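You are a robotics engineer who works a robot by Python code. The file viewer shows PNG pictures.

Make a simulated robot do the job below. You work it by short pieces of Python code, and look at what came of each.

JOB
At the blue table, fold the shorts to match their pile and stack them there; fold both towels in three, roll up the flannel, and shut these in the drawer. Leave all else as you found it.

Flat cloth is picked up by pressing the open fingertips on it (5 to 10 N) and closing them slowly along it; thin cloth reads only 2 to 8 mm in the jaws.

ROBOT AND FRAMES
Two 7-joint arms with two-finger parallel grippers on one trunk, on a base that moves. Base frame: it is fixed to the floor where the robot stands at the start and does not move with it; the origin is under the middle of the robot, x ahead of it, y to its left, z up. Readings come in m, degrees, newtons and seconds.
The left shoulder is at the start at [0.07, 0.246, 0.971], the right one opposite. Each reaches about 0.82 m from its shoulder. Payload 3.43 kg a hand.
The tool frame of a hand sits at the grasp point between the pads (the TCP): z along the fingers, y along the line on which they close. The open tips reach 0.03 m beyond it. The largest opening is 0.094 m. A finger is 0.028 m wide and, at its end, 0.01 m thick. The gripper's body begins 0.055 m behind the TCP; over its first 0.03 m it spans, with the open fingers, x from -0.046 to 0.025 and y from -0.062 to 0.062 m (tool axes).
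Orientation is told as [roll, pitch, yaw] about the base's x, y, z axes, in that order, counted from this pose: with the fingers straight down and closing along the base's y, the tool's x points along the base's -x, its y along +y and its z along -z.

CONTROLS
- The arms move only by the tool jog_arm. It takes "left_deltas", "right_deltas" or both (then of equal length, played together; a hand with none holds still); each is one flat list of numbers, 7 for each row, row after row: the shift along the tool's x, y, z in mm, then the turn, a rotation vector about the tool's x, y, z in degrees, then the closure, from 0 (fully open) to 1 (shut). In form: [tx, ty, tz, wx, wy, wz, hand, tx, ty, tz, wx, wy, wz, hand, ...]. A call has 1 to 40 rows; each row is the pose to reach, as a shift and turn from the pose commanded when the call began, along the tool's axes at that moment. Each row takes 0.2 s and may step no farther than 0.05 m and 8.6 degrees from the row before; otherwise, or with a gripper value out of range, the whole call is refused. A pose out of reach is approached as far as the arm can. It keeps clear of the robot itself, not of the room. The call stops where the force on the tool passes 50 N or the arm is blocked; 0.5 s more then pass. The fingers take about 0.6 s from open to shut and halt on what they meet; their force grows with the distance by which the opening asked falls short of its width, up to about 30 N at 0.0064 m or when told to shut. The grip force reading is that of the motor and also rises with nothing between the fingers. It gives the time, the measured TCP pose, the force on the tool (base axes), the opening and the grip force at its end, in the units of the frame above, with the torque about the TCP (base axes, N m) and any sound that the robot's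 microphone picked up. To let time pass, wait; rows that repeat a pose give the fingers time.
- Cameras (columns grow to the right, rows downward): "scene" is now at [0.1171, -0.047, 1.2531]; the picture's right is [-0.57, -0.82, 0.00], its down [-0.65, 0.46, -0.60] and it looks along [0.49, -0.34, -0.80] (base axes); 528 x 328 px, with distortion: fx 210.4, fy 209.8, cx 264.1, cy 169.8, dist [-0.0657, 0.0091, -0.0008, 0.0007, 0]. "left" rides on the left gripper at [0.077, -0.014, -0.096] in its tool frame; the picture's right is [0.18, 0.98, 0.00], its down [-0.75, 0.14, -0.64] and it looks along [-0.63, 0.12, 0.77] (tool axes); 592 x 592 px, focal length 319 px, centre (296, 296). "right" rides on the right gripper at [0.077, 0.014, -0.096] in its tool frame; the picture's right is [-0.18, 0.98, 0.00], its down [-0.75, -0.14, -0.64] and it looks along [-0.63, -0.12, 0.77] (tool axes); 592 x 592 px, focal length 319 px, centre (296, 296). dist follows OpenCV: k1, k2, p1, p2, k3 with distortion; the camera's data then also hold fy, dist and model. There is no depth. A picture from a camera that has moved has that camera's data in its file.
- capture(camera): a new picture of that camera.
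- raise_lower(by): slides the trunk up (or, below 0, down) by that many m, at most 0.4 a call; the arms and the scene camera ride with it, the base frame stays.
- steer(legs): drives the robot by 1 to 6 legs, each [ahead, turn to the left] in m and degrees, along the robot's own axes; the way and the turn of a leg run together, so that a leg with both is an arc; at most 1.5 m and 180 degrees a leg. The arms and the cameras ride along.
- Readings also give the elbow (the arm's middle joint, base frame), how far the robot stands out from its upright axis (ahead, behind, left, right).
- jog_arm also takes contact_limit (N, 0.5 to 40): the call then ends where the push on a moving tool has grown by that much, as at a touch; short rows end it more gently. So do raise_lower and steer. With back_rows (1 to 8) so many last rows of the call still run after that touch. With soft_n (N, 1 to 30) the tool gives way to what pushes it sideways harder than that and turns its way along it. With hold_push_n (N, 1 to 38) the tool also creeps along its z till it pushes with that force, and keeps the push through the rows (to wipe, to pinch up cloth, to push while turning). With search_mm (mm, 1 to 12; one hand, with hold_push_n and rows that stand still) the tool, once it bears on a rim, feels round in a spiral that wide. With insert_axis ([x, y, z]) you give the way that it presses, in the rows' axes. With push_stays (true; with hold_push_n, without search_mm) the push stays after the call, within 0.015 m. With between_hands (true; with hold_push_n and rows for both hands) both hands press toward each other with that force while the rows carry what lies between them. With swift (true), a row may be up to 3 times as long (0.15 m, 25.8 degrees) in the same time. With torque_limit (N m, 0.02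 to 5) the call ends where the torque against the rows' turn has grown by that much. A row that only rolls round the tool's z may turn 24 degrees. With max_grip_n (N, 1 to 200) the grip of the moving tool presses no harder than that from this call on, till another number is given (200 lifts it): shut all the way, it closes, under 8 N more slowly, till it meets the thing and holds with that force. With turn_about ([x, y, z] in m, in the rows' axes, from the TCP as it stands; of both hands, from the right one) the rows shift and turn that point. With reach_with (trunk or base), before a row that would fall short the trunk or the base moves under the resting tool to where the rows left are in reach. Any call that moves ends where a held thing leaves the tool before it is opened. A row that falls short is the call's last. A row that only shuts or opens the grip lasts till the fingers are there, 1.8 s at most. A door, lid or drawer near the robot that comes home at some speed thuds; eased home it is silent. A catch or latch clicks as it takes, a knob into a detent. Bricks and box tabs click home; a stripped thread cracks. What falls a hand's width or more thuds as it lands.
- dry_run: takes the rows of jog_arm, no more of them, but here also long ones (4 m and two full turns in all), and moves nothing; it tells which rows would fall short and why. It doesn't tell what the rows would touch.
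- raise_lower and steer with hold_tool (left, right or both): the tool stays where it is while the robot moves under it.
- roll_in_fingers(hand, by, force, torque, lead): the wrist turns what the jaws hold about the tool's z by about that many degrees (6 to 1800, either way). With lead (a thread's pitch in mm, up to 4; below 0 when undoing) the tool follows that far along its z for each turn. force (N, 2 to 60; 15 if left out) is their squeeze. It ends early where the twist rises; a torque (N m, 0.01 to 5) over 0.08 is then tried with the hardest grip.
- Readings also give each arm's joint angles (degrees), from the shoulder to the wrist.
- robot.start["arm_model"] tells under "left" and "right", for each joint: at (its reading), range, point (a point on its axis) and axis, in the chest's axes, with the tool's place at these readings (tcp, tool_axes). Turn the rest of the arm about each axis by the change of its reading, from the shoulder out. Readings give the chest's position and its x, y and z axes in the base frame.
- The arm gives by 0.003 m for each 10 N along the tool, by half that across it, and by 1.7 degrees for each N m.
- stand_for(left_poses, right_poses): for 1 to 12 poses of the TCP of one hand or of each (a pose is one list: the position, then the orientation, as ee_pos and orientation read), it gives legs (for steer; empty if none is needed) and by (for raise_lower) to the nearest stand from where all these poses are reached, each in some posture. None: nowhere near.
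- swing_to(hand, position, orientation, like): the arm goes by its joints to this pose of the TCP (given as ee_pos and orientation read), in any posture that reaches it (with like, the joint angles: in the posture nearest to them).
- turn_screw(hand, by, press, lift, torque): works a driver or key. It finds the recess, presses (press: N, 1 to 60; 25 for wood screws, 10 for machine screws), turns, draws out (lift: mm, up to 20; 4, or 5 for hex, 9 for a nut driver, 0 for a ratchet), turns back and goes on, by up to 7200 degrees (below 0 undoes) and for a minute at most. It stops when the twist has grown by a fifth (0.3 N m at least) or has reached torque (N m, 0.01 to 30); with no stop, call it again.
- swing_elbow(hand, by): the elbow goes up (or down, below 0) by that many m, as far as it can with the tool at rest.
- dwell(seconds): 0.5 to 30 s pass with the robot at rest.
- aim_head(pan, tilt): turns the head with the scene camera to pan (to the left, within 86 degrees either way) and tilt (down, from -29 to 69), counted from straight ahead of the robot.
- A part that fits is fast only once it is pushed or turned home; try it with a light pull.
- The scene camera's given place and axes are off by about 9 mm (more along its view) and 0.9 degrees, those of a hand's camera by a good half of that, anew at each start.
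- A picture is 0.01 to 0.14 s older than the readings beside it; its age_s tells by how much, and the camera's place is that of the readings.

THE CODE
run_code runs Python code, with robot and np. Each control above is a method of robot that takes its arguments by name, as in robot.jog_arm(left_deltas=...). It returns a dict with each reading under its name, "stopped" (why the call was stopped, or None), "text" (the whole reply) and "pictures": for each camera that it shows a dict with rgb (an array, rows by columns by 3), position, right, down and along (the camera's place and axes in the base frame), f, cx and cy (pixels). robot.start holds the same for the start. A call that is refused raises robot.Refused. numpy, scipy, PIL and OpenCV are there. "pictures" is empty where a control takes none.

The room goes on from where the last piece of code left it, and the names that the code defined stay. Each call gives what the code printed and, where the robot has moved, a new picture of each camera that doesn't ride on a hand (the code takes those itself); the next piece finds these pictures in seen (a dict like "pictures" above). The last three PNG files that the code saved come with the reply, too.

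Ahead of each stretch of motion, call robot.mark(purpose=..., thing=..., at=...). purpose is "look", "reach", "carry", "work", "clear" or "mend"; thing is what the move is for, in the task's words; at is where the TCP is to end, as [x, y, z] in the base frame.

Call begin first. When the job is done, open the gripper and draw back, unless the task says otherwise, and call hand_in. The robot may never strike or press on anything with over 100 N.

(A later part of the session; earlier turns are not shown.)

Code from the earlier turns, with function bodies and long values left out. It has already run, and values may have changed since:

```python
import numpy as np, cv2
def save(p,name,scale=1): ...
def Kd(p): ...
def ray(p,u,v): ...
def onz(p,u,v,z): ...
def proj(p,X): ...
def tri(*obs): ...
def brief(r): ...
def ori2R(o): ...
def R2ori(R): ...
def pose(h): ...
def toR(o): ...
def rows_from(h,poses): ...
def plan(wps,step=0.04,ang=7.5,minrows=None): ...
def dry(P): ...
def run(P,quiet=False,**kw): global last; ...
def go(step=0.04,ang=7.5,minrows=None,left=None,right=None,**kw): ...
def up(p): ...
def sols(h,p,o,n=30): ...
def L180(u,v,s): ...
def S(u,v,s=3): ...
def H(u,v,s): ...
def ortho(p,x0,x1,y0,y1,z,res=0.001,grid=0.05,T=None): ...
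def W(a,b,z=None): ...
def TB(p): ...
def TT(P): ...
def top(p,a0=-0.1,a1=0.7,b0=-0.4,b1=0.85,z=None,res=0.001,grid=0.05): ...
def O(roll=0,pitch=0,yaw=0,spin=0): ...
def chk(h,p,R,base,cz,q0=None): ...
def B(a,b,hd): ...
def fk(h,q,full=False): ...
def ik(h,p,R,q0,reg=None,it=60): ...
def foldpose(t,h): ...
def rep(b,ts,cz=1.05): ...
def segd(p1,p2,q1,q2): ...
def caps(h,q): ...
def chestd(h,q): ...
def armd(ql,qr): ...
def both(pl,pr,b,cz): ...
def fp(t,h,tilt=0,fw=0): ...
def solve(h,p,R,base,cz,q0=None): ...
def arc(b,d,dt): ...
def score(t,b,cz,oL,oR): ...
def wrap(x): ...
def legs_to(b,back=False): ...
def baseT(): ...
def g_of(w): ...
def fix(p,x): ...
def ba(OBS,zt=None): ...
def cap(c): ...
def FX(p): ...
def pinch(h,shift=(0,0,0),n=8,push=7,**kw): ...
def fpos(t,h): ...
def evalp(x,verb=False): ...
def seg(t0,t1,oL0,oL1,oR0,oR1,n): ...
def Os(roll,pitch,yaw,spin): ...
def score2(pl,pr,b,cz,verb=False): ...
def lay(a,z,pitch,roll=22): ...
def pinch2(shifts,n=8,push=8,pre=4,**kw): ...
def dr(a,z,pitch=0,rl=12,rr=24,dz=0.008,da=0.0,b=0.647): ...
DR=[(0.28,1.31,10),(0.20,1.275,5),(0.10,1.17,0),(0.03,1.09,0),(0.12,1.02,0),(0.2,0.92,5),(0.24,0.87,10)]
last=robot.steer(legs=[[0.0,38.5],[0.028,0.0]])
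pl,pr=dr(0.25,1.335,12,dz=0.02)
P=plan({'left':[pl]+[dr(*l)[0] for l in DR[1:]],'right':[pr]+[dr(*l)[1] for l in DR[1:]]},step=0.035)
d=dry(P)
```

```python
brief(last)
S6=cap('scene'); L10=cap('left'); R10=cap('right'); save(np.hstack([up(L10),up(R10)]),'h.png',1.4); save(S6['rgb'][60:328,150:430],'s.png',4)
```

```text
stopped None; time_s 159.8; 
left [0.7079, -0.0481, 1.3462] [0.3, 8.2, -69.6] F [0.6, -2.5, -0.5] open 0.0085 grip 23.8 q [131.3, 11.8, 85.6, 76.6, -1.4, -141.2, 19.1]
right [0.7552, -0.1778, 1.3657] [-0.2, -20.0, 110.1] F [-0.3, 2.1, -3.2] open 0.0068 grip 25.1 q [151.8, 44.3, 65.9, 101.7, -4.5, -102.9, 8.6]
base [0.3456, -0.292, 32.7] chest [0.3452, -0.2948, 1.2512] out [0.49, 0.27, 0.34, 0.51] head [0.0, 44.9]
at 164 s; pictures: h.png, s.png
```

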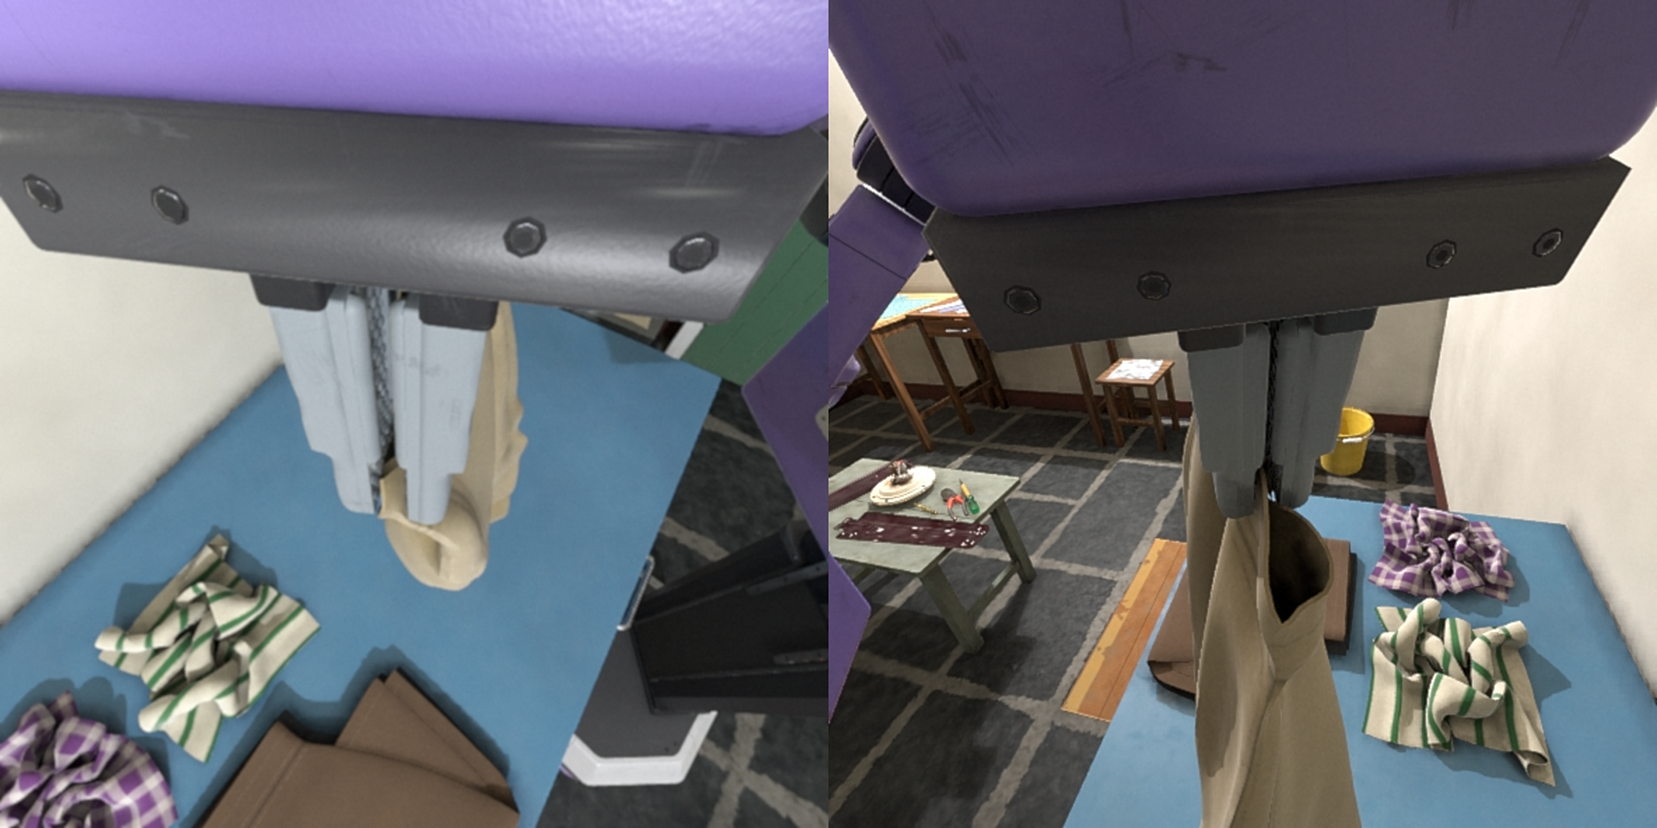

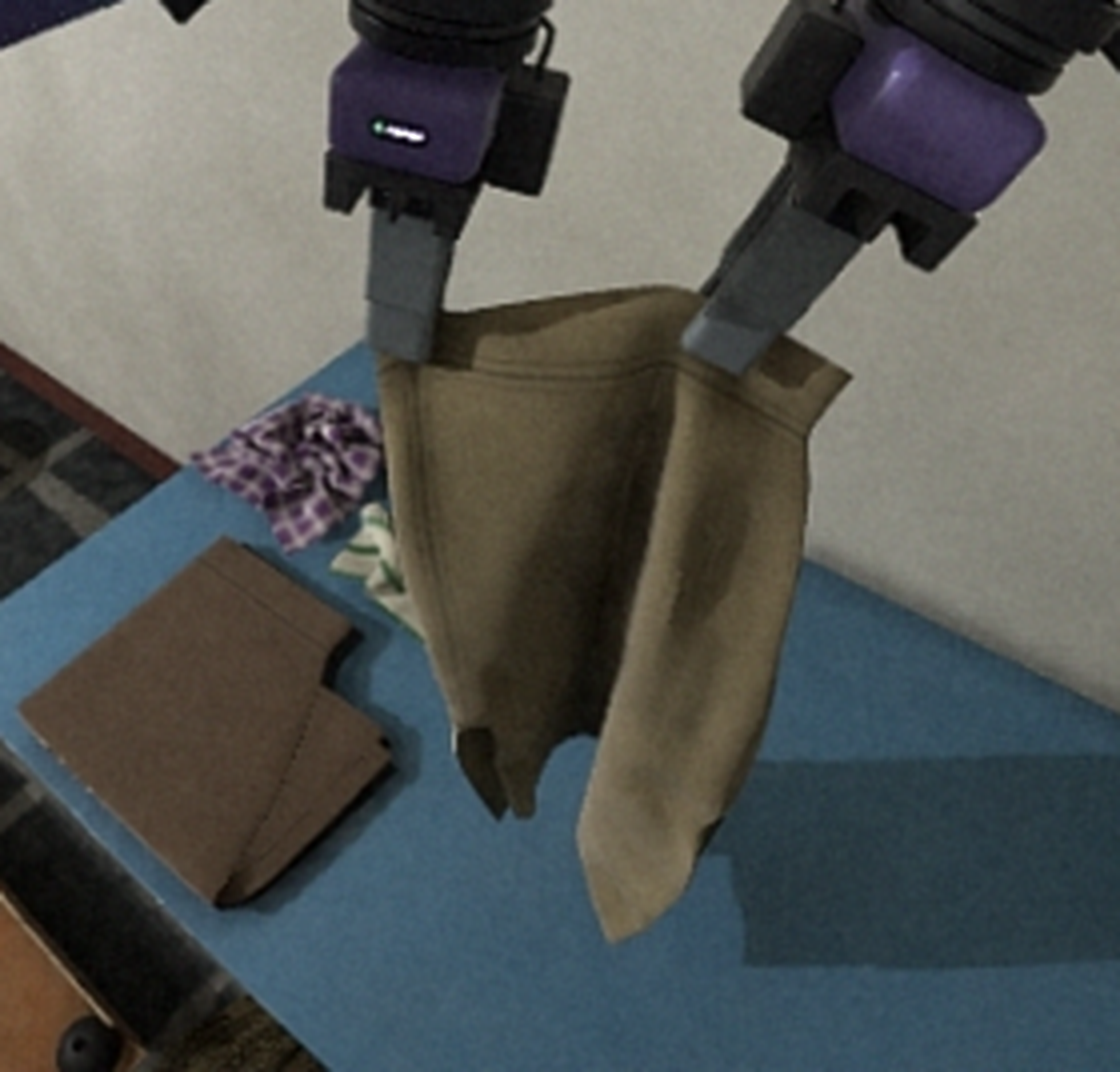

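```python
bb=tuple(baseT())
for rl,rr in ((4,2),(0,-2),(8,8)):
  for pit in (10,25,40):
    print(rl,rr,pit,[round(float(score2(*dr(a,z,pit if a>0.15 else 0,rl,rr,0.012),bb,1.25)),3) for a,z,_ in DR])
cy=24.6
def hang(c,yaw,z,rl,rr,dz,pit=0,sep=0.138):
    n=np.array([-np.sin(np.radians(yaw)),np.cos(np.radians(yaw))])
    l=np.array(c)+n*sep/2; r=np.array(c)-n*sep/2
    return (W(*l,z),O(rl,-pit,yaw,-90)),(W(*r,z+dz),O(rr,-pit,yaw,90))
pl,pr=hang((0.2235,0.245),cy,1.345,2,-2,0.02)
P=plan({'left':[pl],'right':[pr]},ang=3); d=dry(P)
if 'short' not in d['text']:
    run(P); S6=cap('scene'); L10=cap('left'); R10=cap('right'); save(np.hstack([up(L10),up(R10)]),'h.png',1.4); save(S6['rgb'][60:328,150:430],'s.png',4)
```

```text
4 2 10 [-0.385, -0.161, -0.117, -0.171, -0.08, -0.095, -0.132]
4 2 25 [-0.187, -0.158, -0.117, -0.171, -0.08, -0.116, -0.14]
4 2 40 [-0.155, -0.163, -0.117, -0.171, -0.08, -0.157, -0.17]
0 -2 10 [-0.481, -0.202, -0.158, -0.234, -0.121, -0.135, -0.176]
0 -2 25 [-0.235, -0.199, -0.158, -0.234, -0.121, -0.157, -0.179]
0 -2 40 [-0.196, -0.205, -0.158, -0.234, -0.121, -0.197, -0.209]
8 8 10 [-0.287, -0.096, -0.053, -0.112, -0.017, -0.032, -0.072]
8 8 25 [-0.121, -0.092, -0.053, -0.112, -0.017, -0.054, -0.078]
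8 8 40 [-0.09, -0.099, -0.053, -0.112, -0.017, -0.095, -0.109]
DRY 8 rows: every row is in reach
stopped None; time_s 169.2; 
left [0.7101, -0.047, 1.3439] [-0.4, 1.9, -69.7] F [1.4, -4.5, -0.1] open 0.0085 grip 23.6 q [128.4, 14.9, 88.9, 78.2, -4.1, -136.5, 16.9]
right [0.7566, -0.1751, 1.3635] [0.1, 1.6, 109.9] F [-0.8, 4.1, -3.5] open 0.0068 grip 25.5 q [155.8, 28.6, 59.3, 92.9, 6.1, -122.2, 16.2]
base [0.3456, -0.292, 32.7] chest [0.347, -0.293, 1.2511] out [0.5, 0.27, 0.36, 0.44] head [0.0, 44.9]
EXTRA ["left joints allow a turn about the tool's z of: [210.0, -210.0]", "right joints allow a turn about the tool's z of: [170.0, -230.0]"]
at 170 s; pictures: scene, h.png, s.png
```

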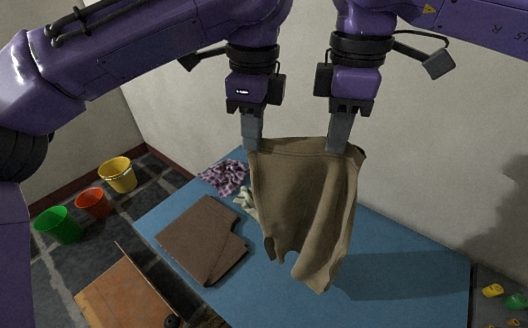

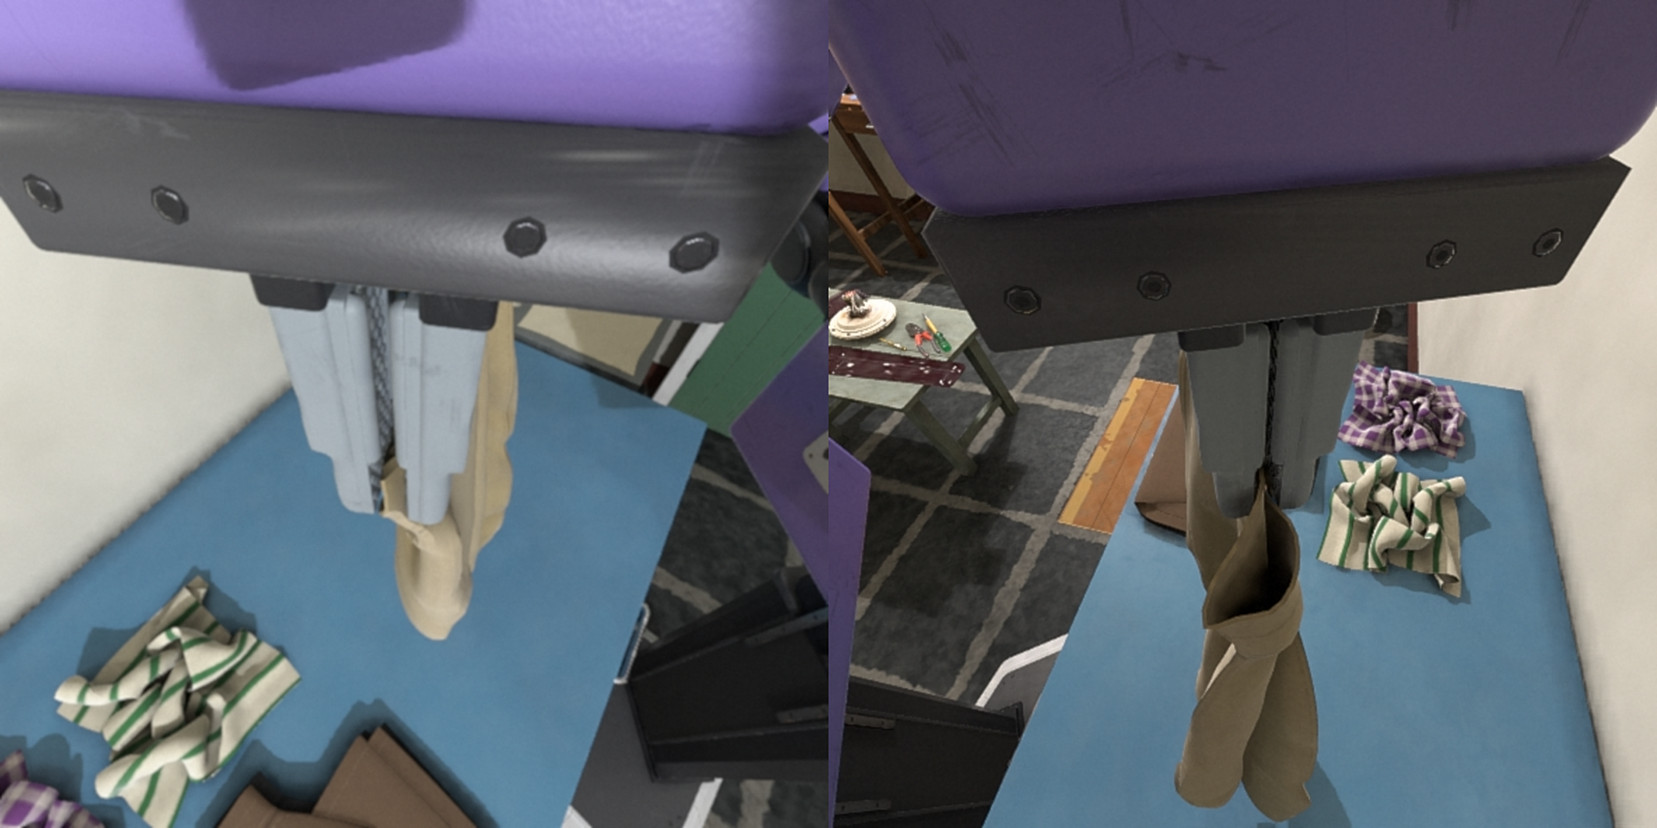

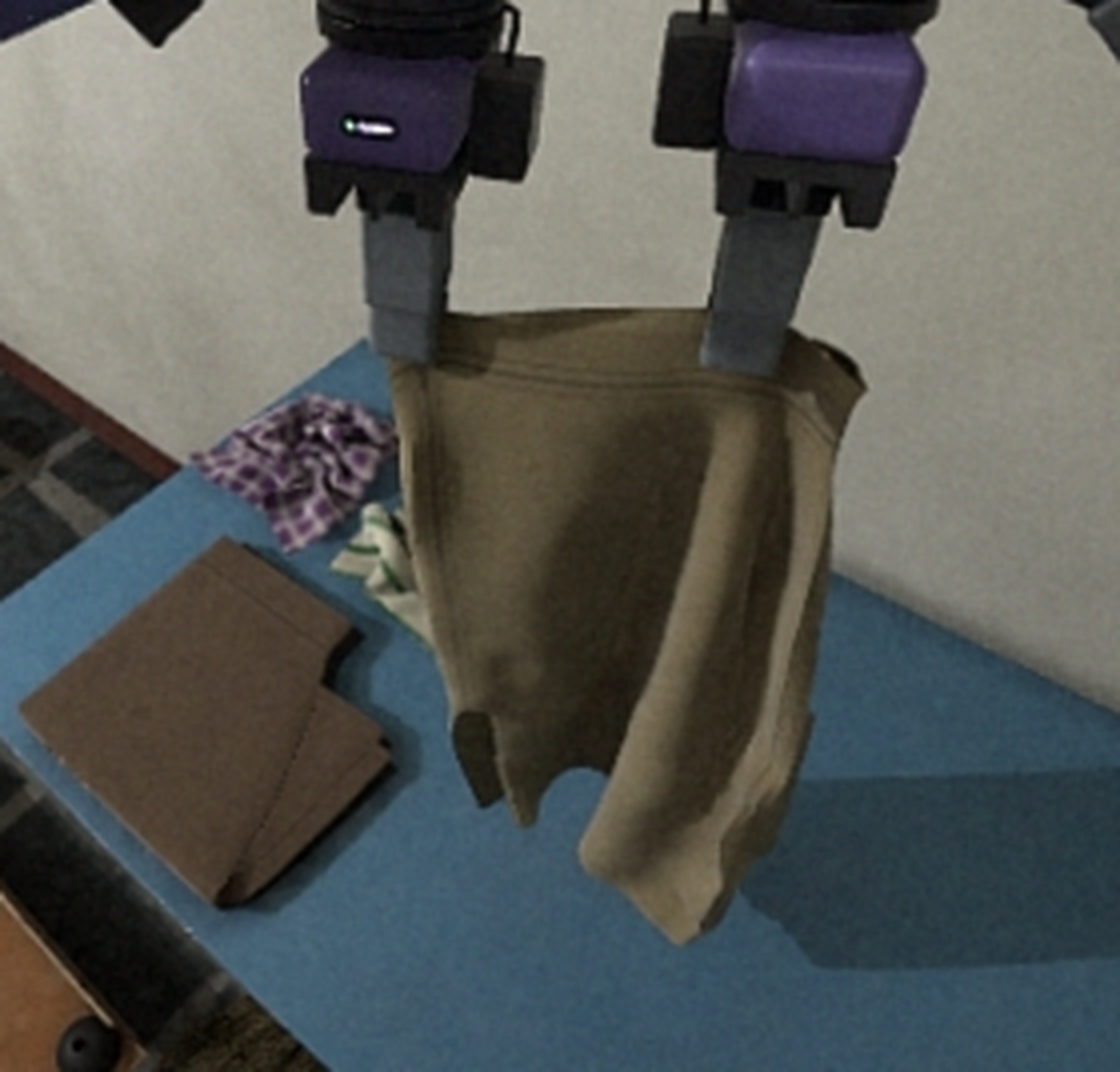

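```python
robot.mark(purpose='work',thing='shorts',at=list(map(float,W(0.30,0.11,0.86))))
last=robot.steer(legs=[[0.0,-37.0]]); print(baseT(),TB(last['left_ee_pos']),TB(last['right_ee_pos']))
BC=0.04
Z1=[(0.52,1.31,25),(0.47,1.275,25),(0.40,1.235,20),(0.32,1.16,15),(0.24,1.09,15),(0.18,1.05,15)]
ws=[hang((a,BC),0,z,0,2,0.014,pit,0.136) for a,z,pit in Z1]
P=plan({'left':[w[0] for w in ws],'right':[w[1] for w in ws]},step=[0.035,0.02,0.025,0.025,0.025,0.025]); d=dry(P)
```

```text
[-0.1456  0.0326  0.2   ] [0.2916 0.0485 1.3441] [ 0.2632 -0.0851  1.364 ]
DRY 29 rows: every row is in reach
at 173 s; pictures: scene
```

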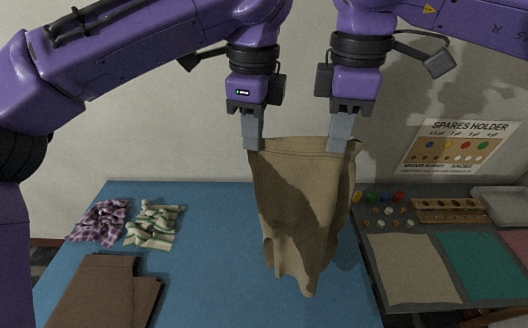

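```python
run(P)
last=robot.aim_head(pan=0,tilt=60)
S6=cap('scene'); L10=cap('left'); R10=cap('right'); save(np.hstack([up(L10),up(R10)]),'h.png',1.4); save(S6['rgb'][20:280,130:410],'s.png',4)
```

```text
stopped None; time_s 182.9; 
left [0.6779, -0.2464, 1.0498] [14.9, 0.0, -94.4] F [0.3, 1.8, -0.4] open 0.0088 grip 24.3 q [100.4, 38.1, 78.1, 140.4, -72.6, -100.5, 44.5]
right [0.6671, -0.382, 1.0637] [-15.0, -1.9, 85.9] F [0.7, -1.4, -0.5] open 0.0065 grip 24.6 q [137.3, 24.3, 54.6, 140.1, -68.5, -62.3, 32.1]
base [0.3473, -0.2963, -4.2] chest [0.3472, -0.2938, 1.2512] out [0.38, 0.27, 0.47, 0.42] head [0.0, 44.9]
EXTRA ["left joints allow a turn about the tool's z of: [240.0, -130.0]", "right joints allow a turn about the tool's z of: [180.0, -210.0]"]
at 184 s; pictures: scene, h.png, s.png
```

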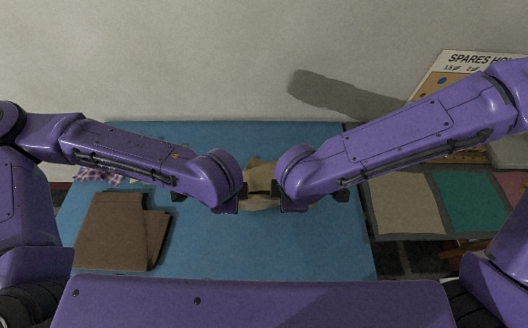

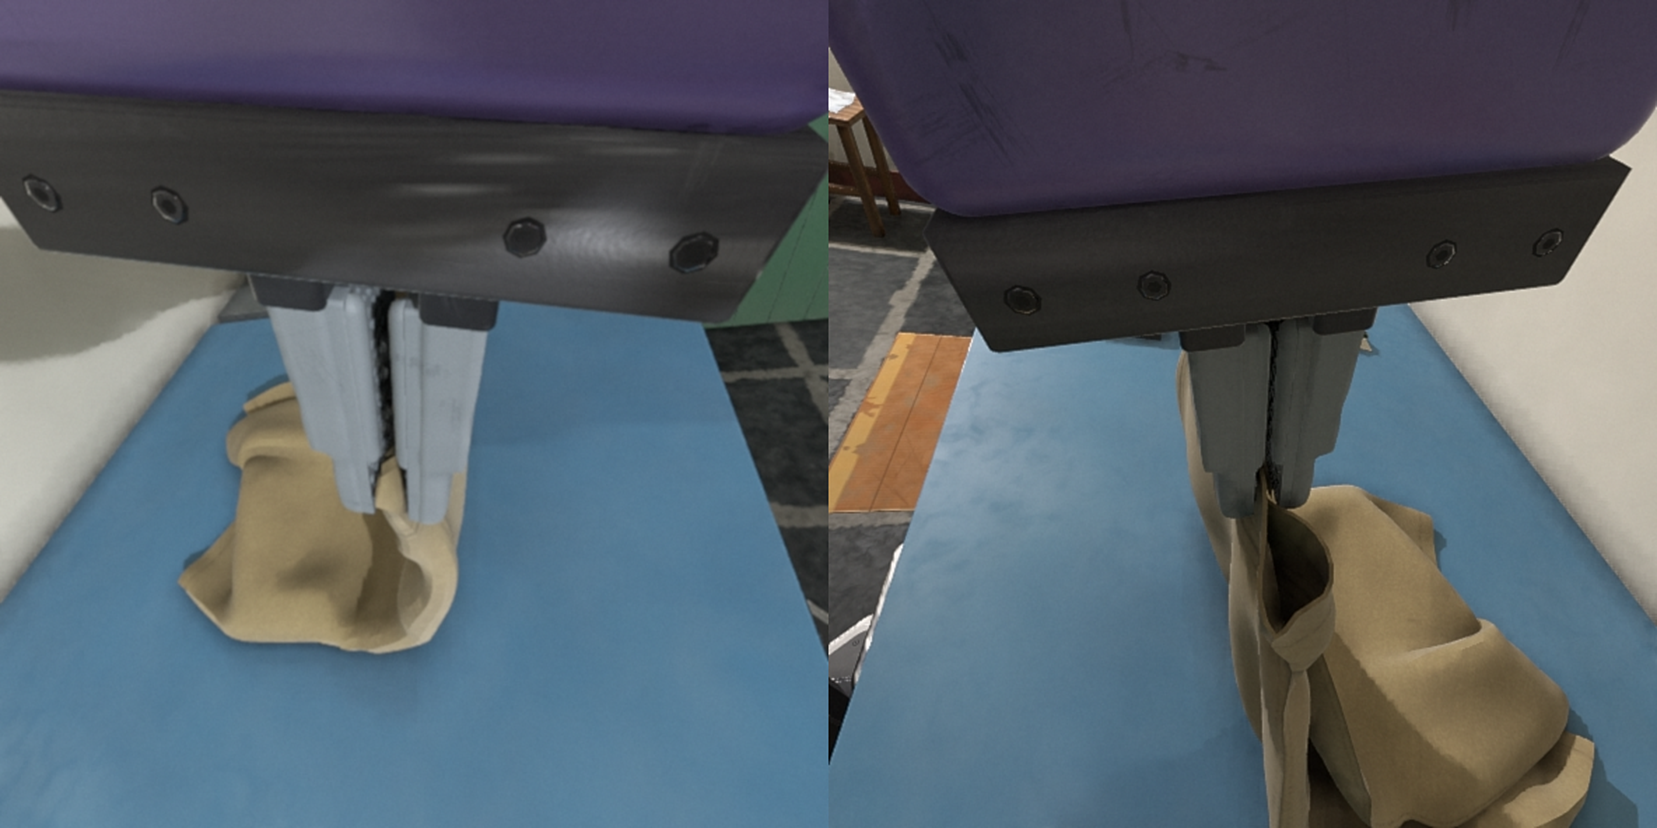

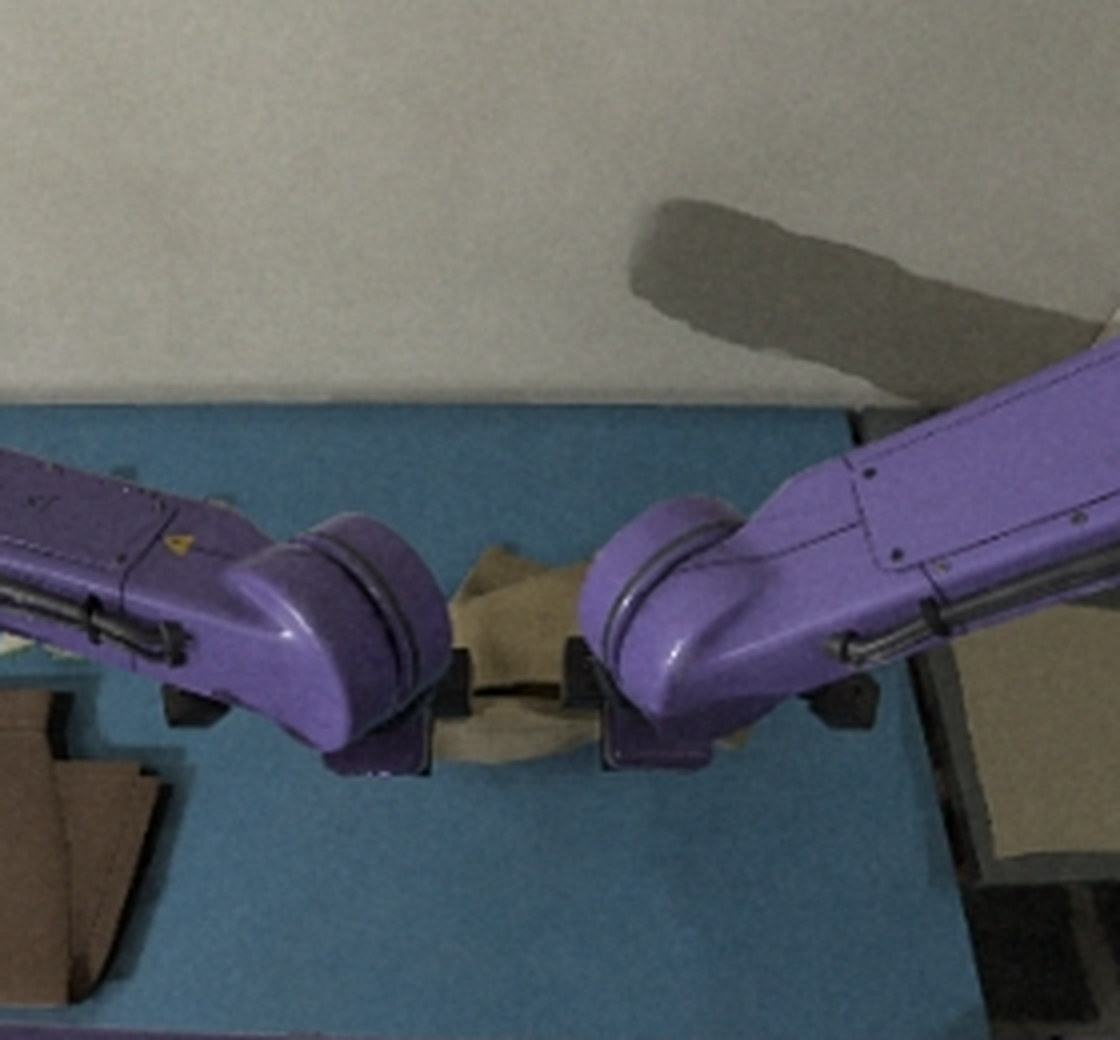

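```python
robot.mark(purpose='mend',thing='shorts',at=list(map(float,W(0.47,0.02,0.85))))
last=robot.steer(legs=[[-0.30,0.0]]); print(baseT(),TB(last['left_ee_pos']),TB(last['right_ee_pos']))
last=robot.raise_lower(by=-0.10)
BC=-0.049
Z2=[(-0.085,0.89,0),(-0.02,0.865,0),(0.06,0.86,0),(0.20,0.86,0)]
ws=[hang((a,BC),0,z,-2,5,0.004,pit,0.137) for a,z,pit in Z2]
P=plan({'left':[w[0] for w in ws],'right':[w[1] for w in ws]},step=[0.03,0.02,0.02,0.02]); d=dry(P)
S6=cap('scene'); L10=cap('left'); R10=cap('right'); save(np.hstack([up(L10),up(R10)]),'h.png',1.4)
```

```text
[-0.4432  0.0354  0.    ] [-0.1162  0.1081  1.0498] [-0.1167 -0.0277  1.0637]
DRY 20 rows: left hand would fall short: row 20 (row 20: the arm is stretched; short by 0.01 m and 0.0 degrees; the last pose is in reach with the trunk moved by -0.1 m; with reach_with the robot looks for a place from which the rows are in reach)
at 189 s; pictures: scene, h.png
```

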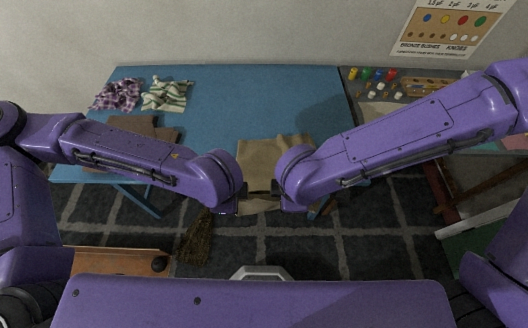

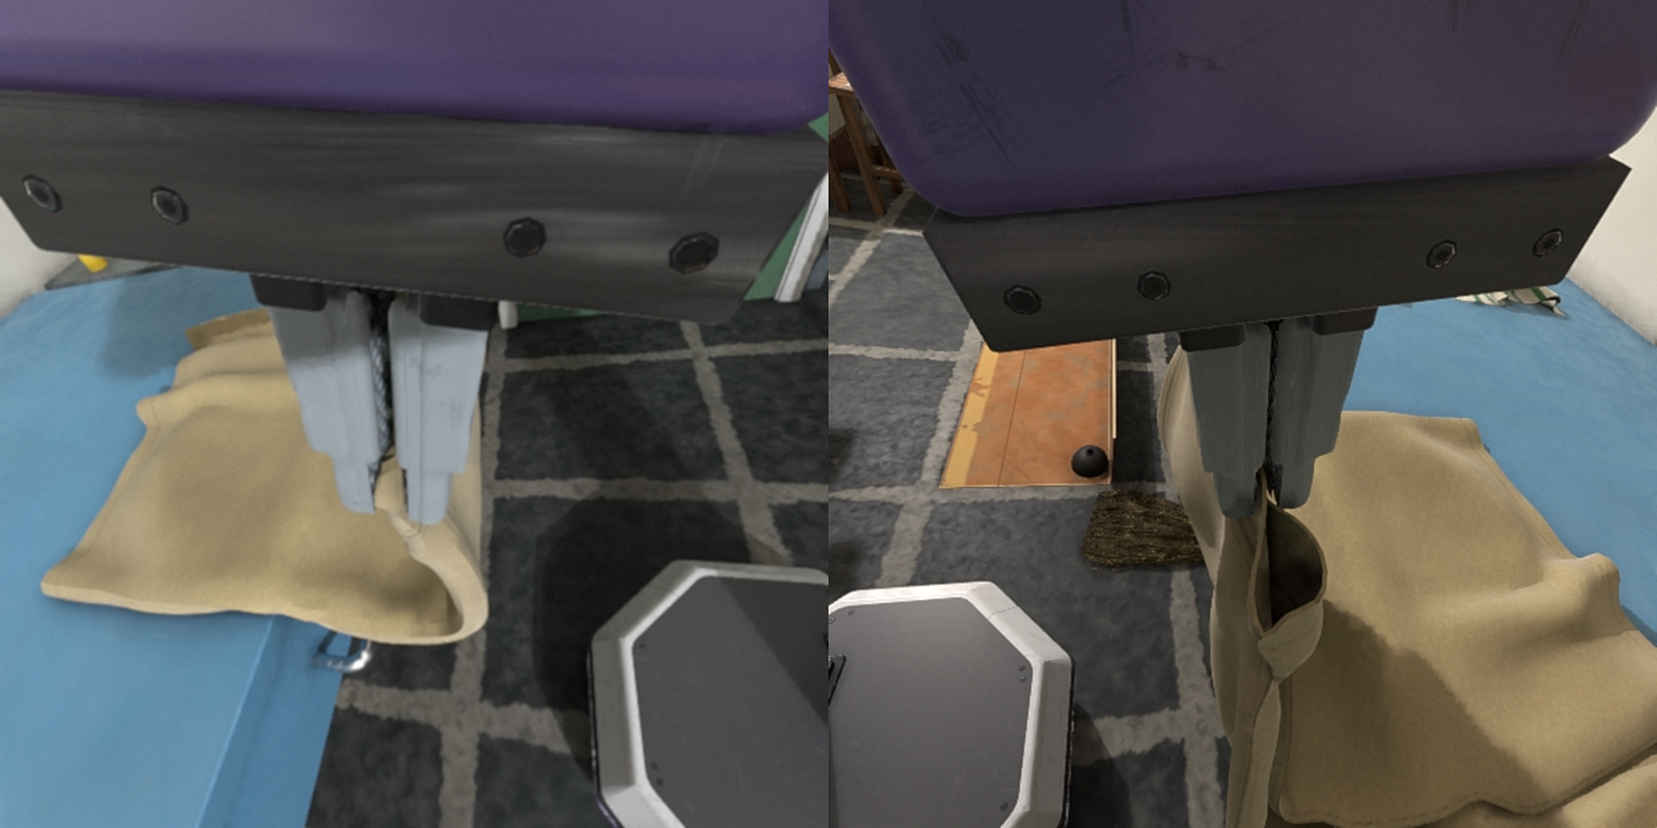

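```python
save(np.hstack([top(p,-0.1,0.3,-0.3,0.2,z=0.808,res=0.0008) for p in (S6,L10,R10)]),'t.png')
save(S6['rgb'][110:230,200:360],'s.png',7)
```

```text
at 189 s; pictures: t.png, s.png
```

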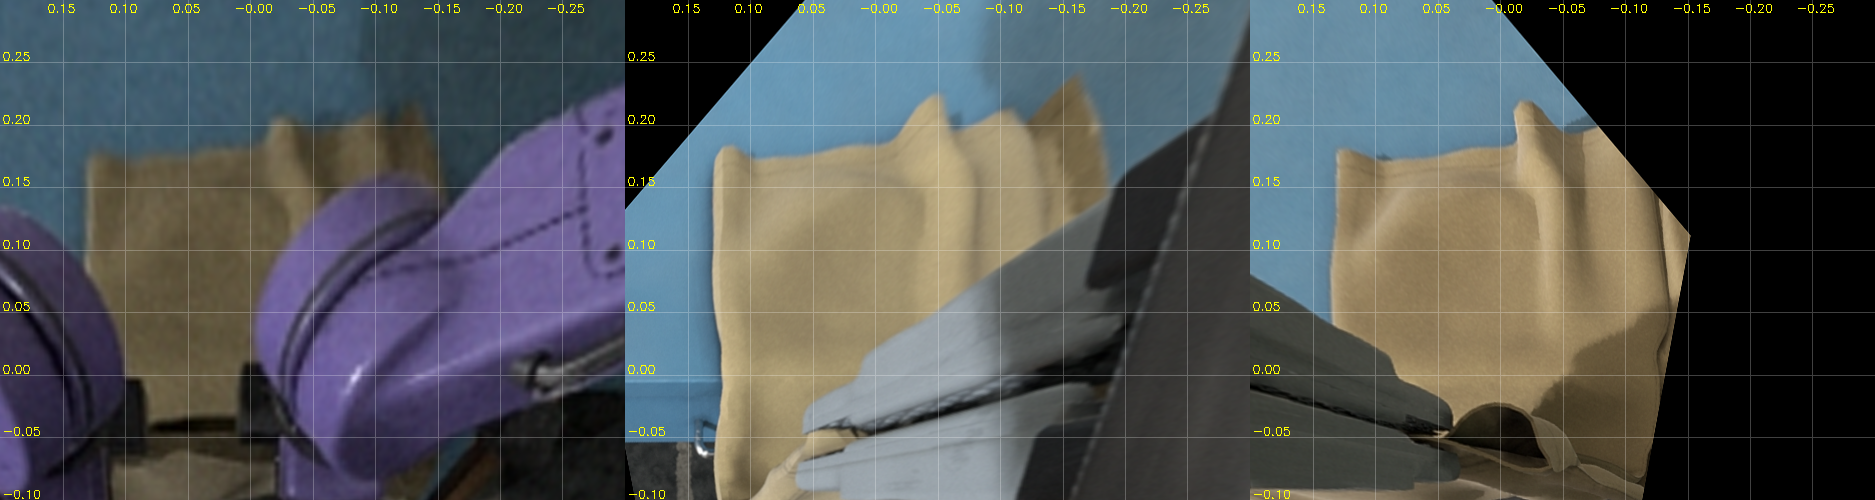

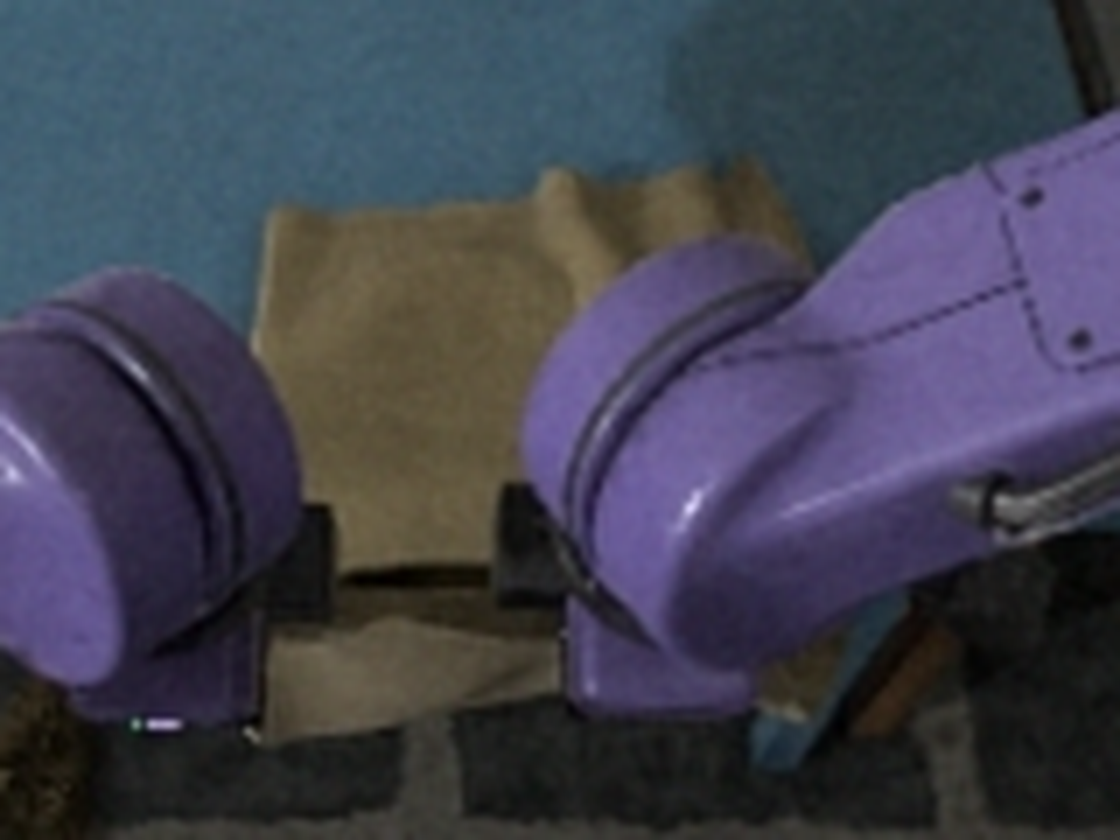

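```python
ws=[hang((-0.115,0.02),0,1.30,-2,5,0.008,0,0.137)]+[hang((-0.11,BC),0,1.15,-2,5,0.008,0,0.137)]+[hang((a,BC),0,z,-2,5,0.004,pit,0.137) for a,z,pit in [(-0.09,0.89,0),(-0.02,0.865,0),(0.06,0.86,0),(0.15,0.86,0)]]
P=plan({'left':[w[0] for w in ws],'right':[w[1] for w in ws]},step=[0.04,0.04,0.04,0.02,0.02,0.02]); d=dry(P)
if 'short' not in d['text']:
    run(P)
    S6=cap('scene'); L10=cap('left'); R10=cap('right'); save(np.hstack([up(L10),up(R10)]),'h.png',1.4); save(S6['rgb'][60:260,160:380],'s.png',5)
```

```text
DRY 35 rows: every row is in reach
stopped None; time_s 196.6; 
left [0.6412, -0.3326, 0.8597] [0.1, -2.3, -94.4] F [-0.9, 0.6, -0.4] open 0.0085 grip 24.5 q [82.5, 1.1, 83.1, 50.0, -61.9, -93.2, -13.0]
right [0.6297, -0.4691, 0.8629] [0.1, -5.1, 85.5] F [-2.3, -0.7, -1.6] open 0.0065 grip 25.1 q [94.8, 28.0, 65.3, 72.7, -52.2, -78.8, -27.4]
base [0.0508, -0.2707, -4.4] chest [0.0501, -0.2707, 1.1512] out [0.65, 0.27, 0.31, 0.44] head [0.0, 60.0]
EXTRA ["left joints allow a turn about the tool's z of: [160.0, -210.0]", "right joints allow a turn about the tool's z of: [250.0, -150.0]"]
at 197 s; pictures: scene, h.png, s.png
```

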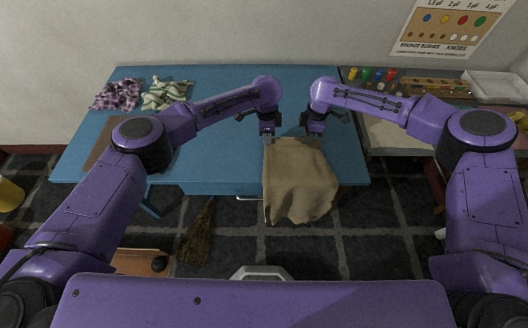

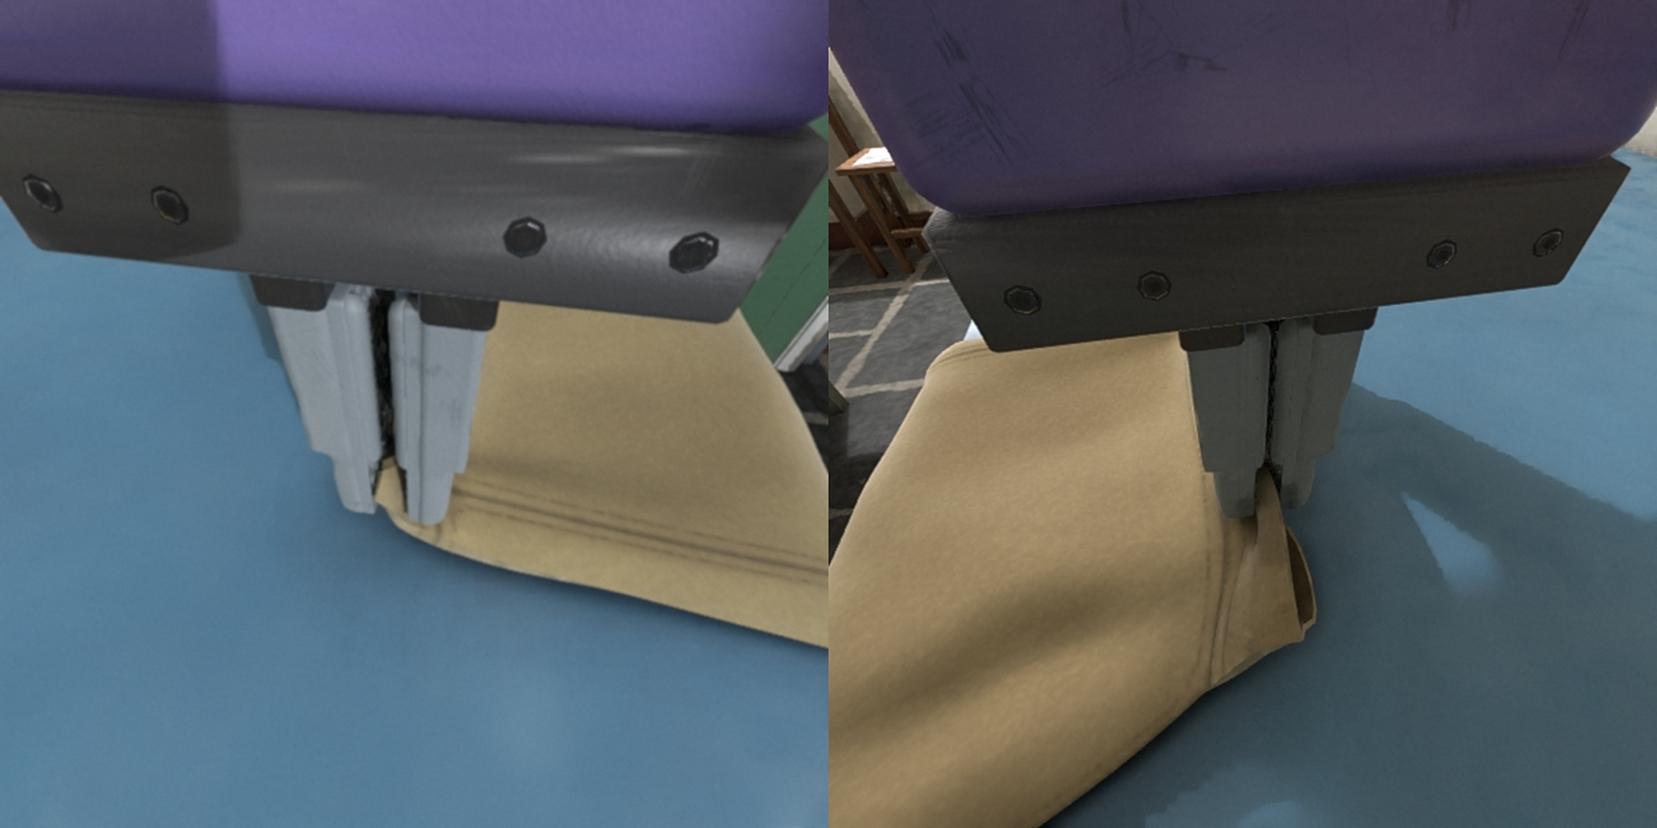

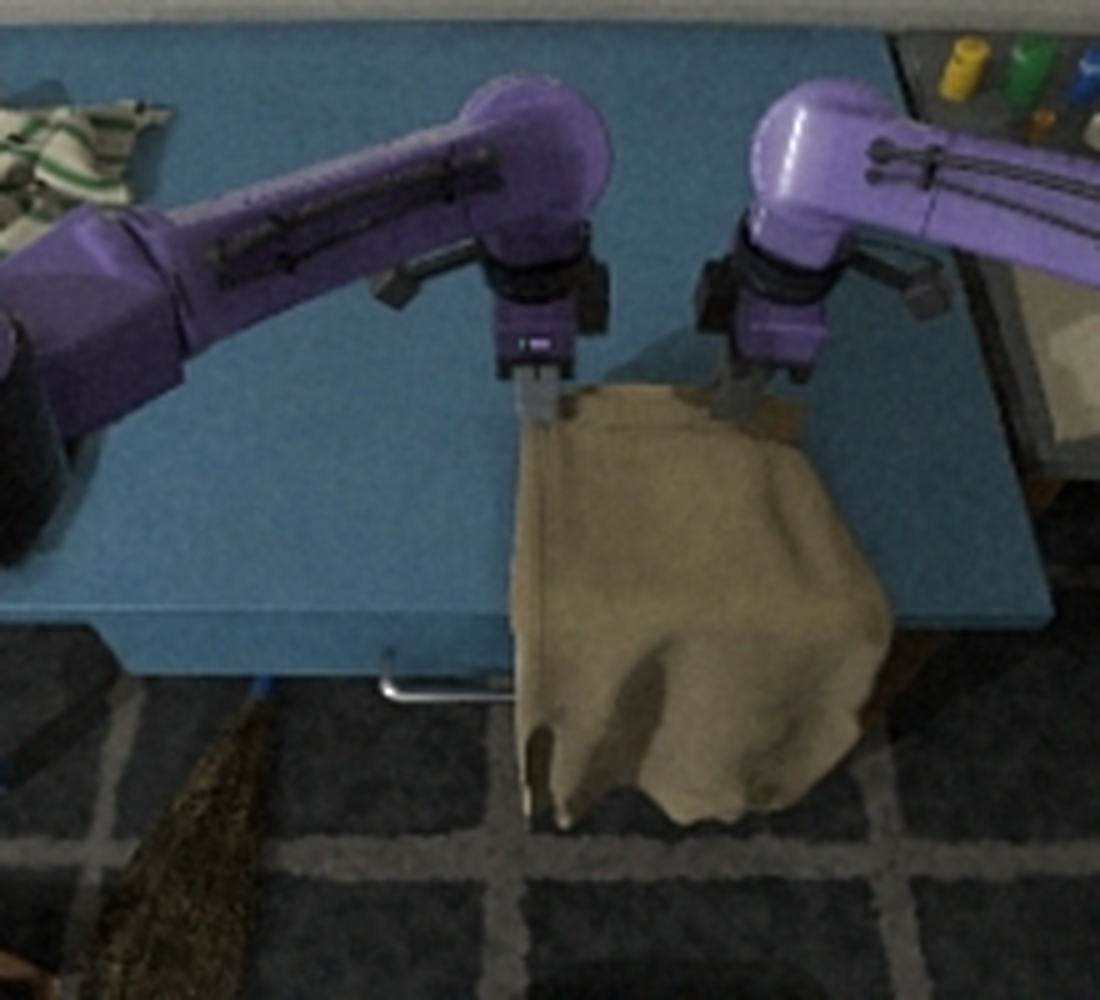

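```python
last=robot.steer(legs=[[0.29,0.0]]); print(baseT(),TB(last['left_ee_pos']),TB(last['right_ee_pos']))
ws=[hang((0.485,BC),0,0.852,-2,5,0.004,0,0.137)]
P=plan({'left':[w[0] for w in ws],'right':[w[1] for w in ws]},step=0.015); d=dry(P)
if 'short' not in d['text']: run(P)
S6=cap('scene'); L10=cap('left'); R10=cap('right'); save(np.hstack([up(L10),up(R10)]),'h.png',1.4); save(top(S6,-0.08,0.6,-0.37,0.13,z=0.808,res=0.0007),'s.png')
```

```text
[-0.1517  0.0368 -0.3   ] [0.4438 0.0205 0.8591] [ 0.4432 -0.1168  0.8621]
DRY 3 rows: every row is in reach
stopped None; time_s 201.7; 
left [0.9712, -0.3572, 0.8534] [0.0, -2.2, -94.3] F [0.0, -0.2, -0.1] open 0.0085 grip 24.3 q [78.8, -17.5, 91.7, 12.0, -66.6, -95.2, -31.6]
right [0.963, -0.4944, 0.8569] [0.0, -5.1, 85.6] F [-0.9, -0.3, -0.7] open 0.0065 grip 24.2 q [90.9, 20.2, 66.7, 55.8, -48.0, -81.6, -35.1]
base [0.3416, -0.2918, -4.7] chest [0.3417, -0.2933, 1.1521] out [0.7, 0.27, 0.31, 0.4] head [0.0, 60.0]
EXTRA ["left joints allow a turn about the tool's z of: [140.0, -200.0]", "right joints allow a turn about the tool's z of: [240.0, -140.0]"]
at 202 s; pictures: scene, h.png, s.png
```

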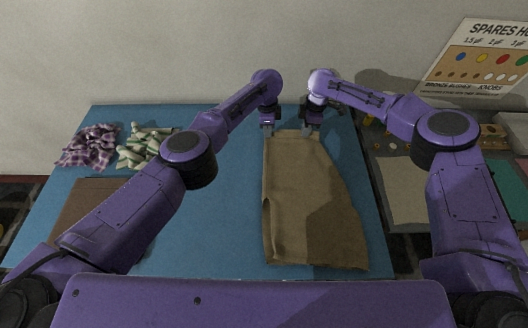

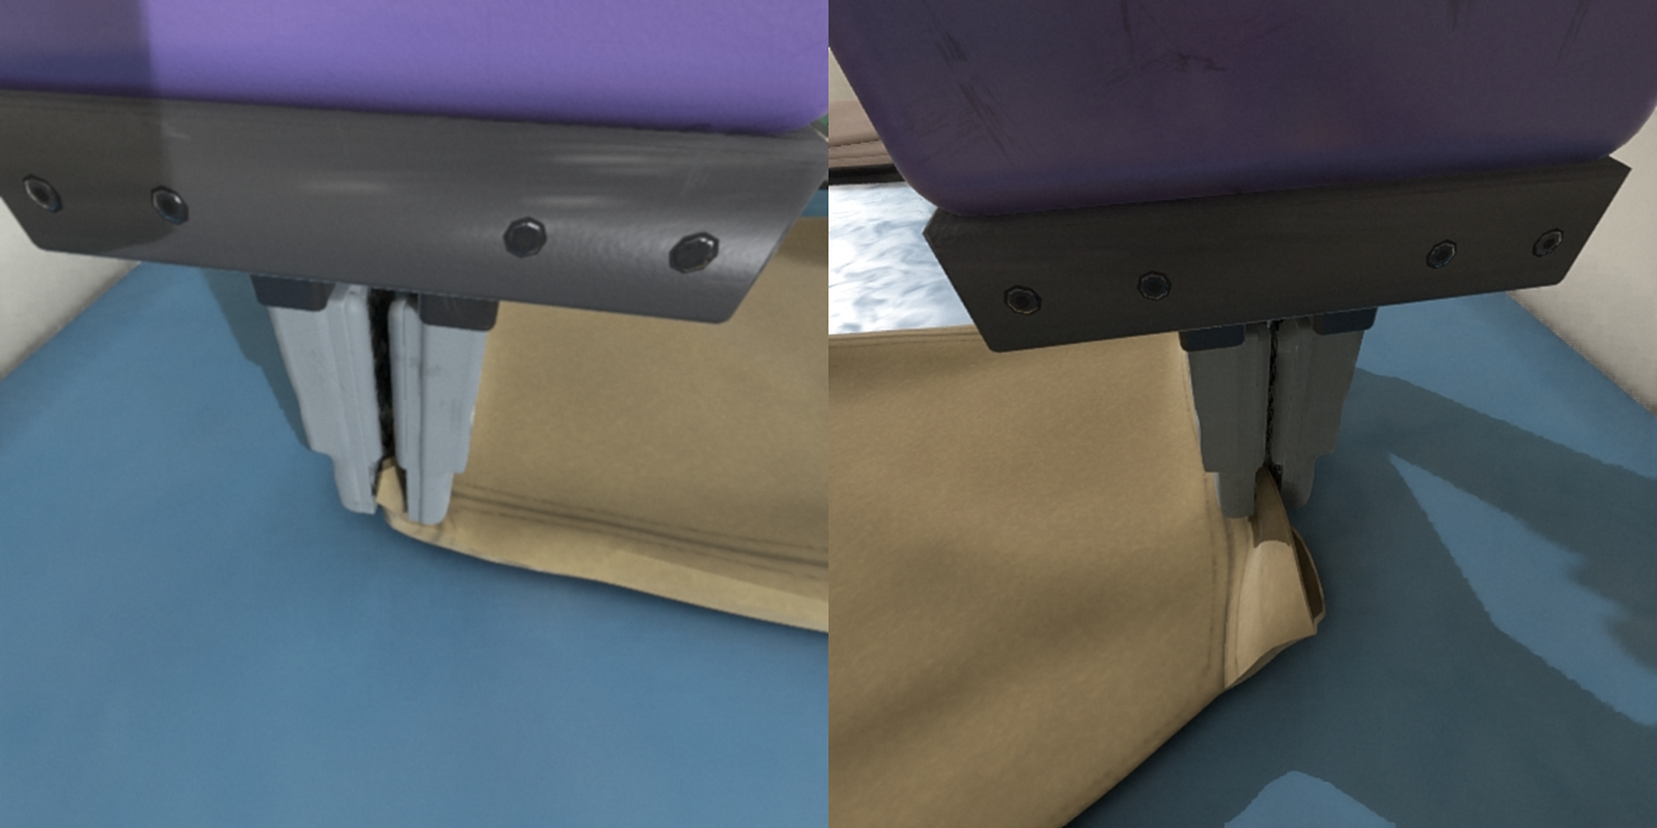

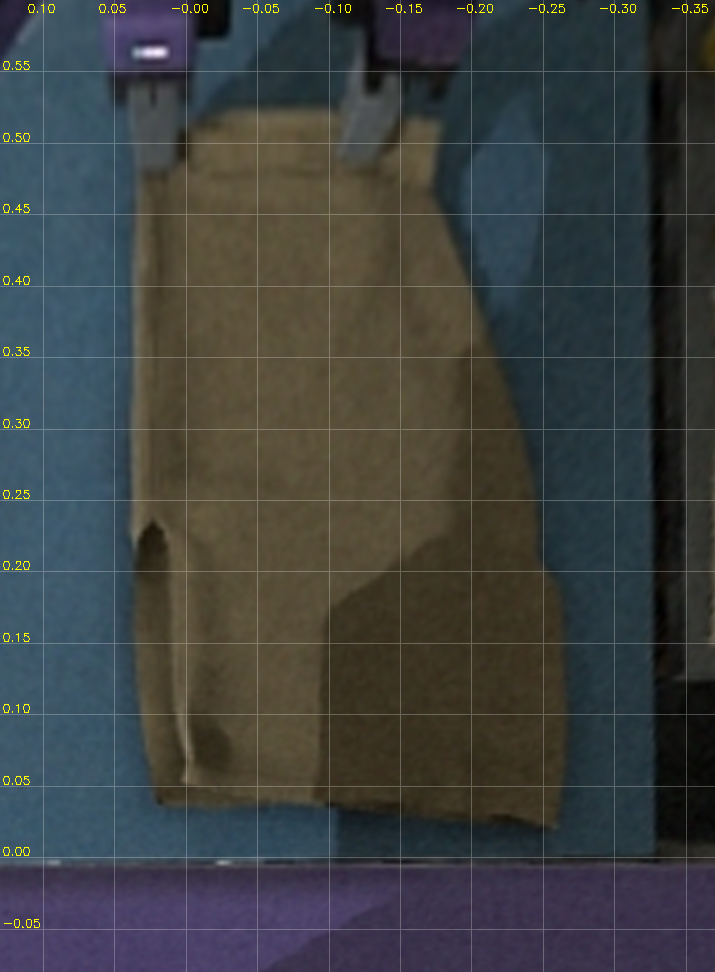

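```python
oL=O(0,0,0,0); oR=O(0,0,0,0)
P=plan({'left':[(W(0.484,0.02,0.842),),(W(0.496,0.02,0.843),O(-2,-8,0,-90),g_of(0.035)),(W(0.49,0.02,0.89),),(W(0.25,0.04,0.92),oL,g_of(0.06))],
        'right':[(W(0.484,-0.117,0.844),),(W(0.496,-0.117,0.845),O(5,-8,0,90),g_of(0.035)),(W(0.49,-0.117,0.89),),(W(0.25,-0.25,0.92),oR,g_of(0.06))]},minrows=[1,3,1,1]); d=dry(P)
if 'short' not in d['text']:
    run(P)
    S6=cap('scene'); L10=cap('left'); R10=cap('right'); save(np.hstack([up(L10),up(R10)]),'h.png',1.4)
    save(np.hstack([top(p,0.0,0.56,-0.33,0.11,z=0.808,res=0.0008) for p in (S6,L10,R10)]),'t.png')
```

```text
DRY 19 rows: left hand would fall short: row 1 (row 1: the arm is stretched; short by 0.009 m and 0.0 degrees; another posture of the arm reaches the last pose; with reach_with the robot looks for a place from which the rows are in reach)
at 202 s; pictures: scene
```

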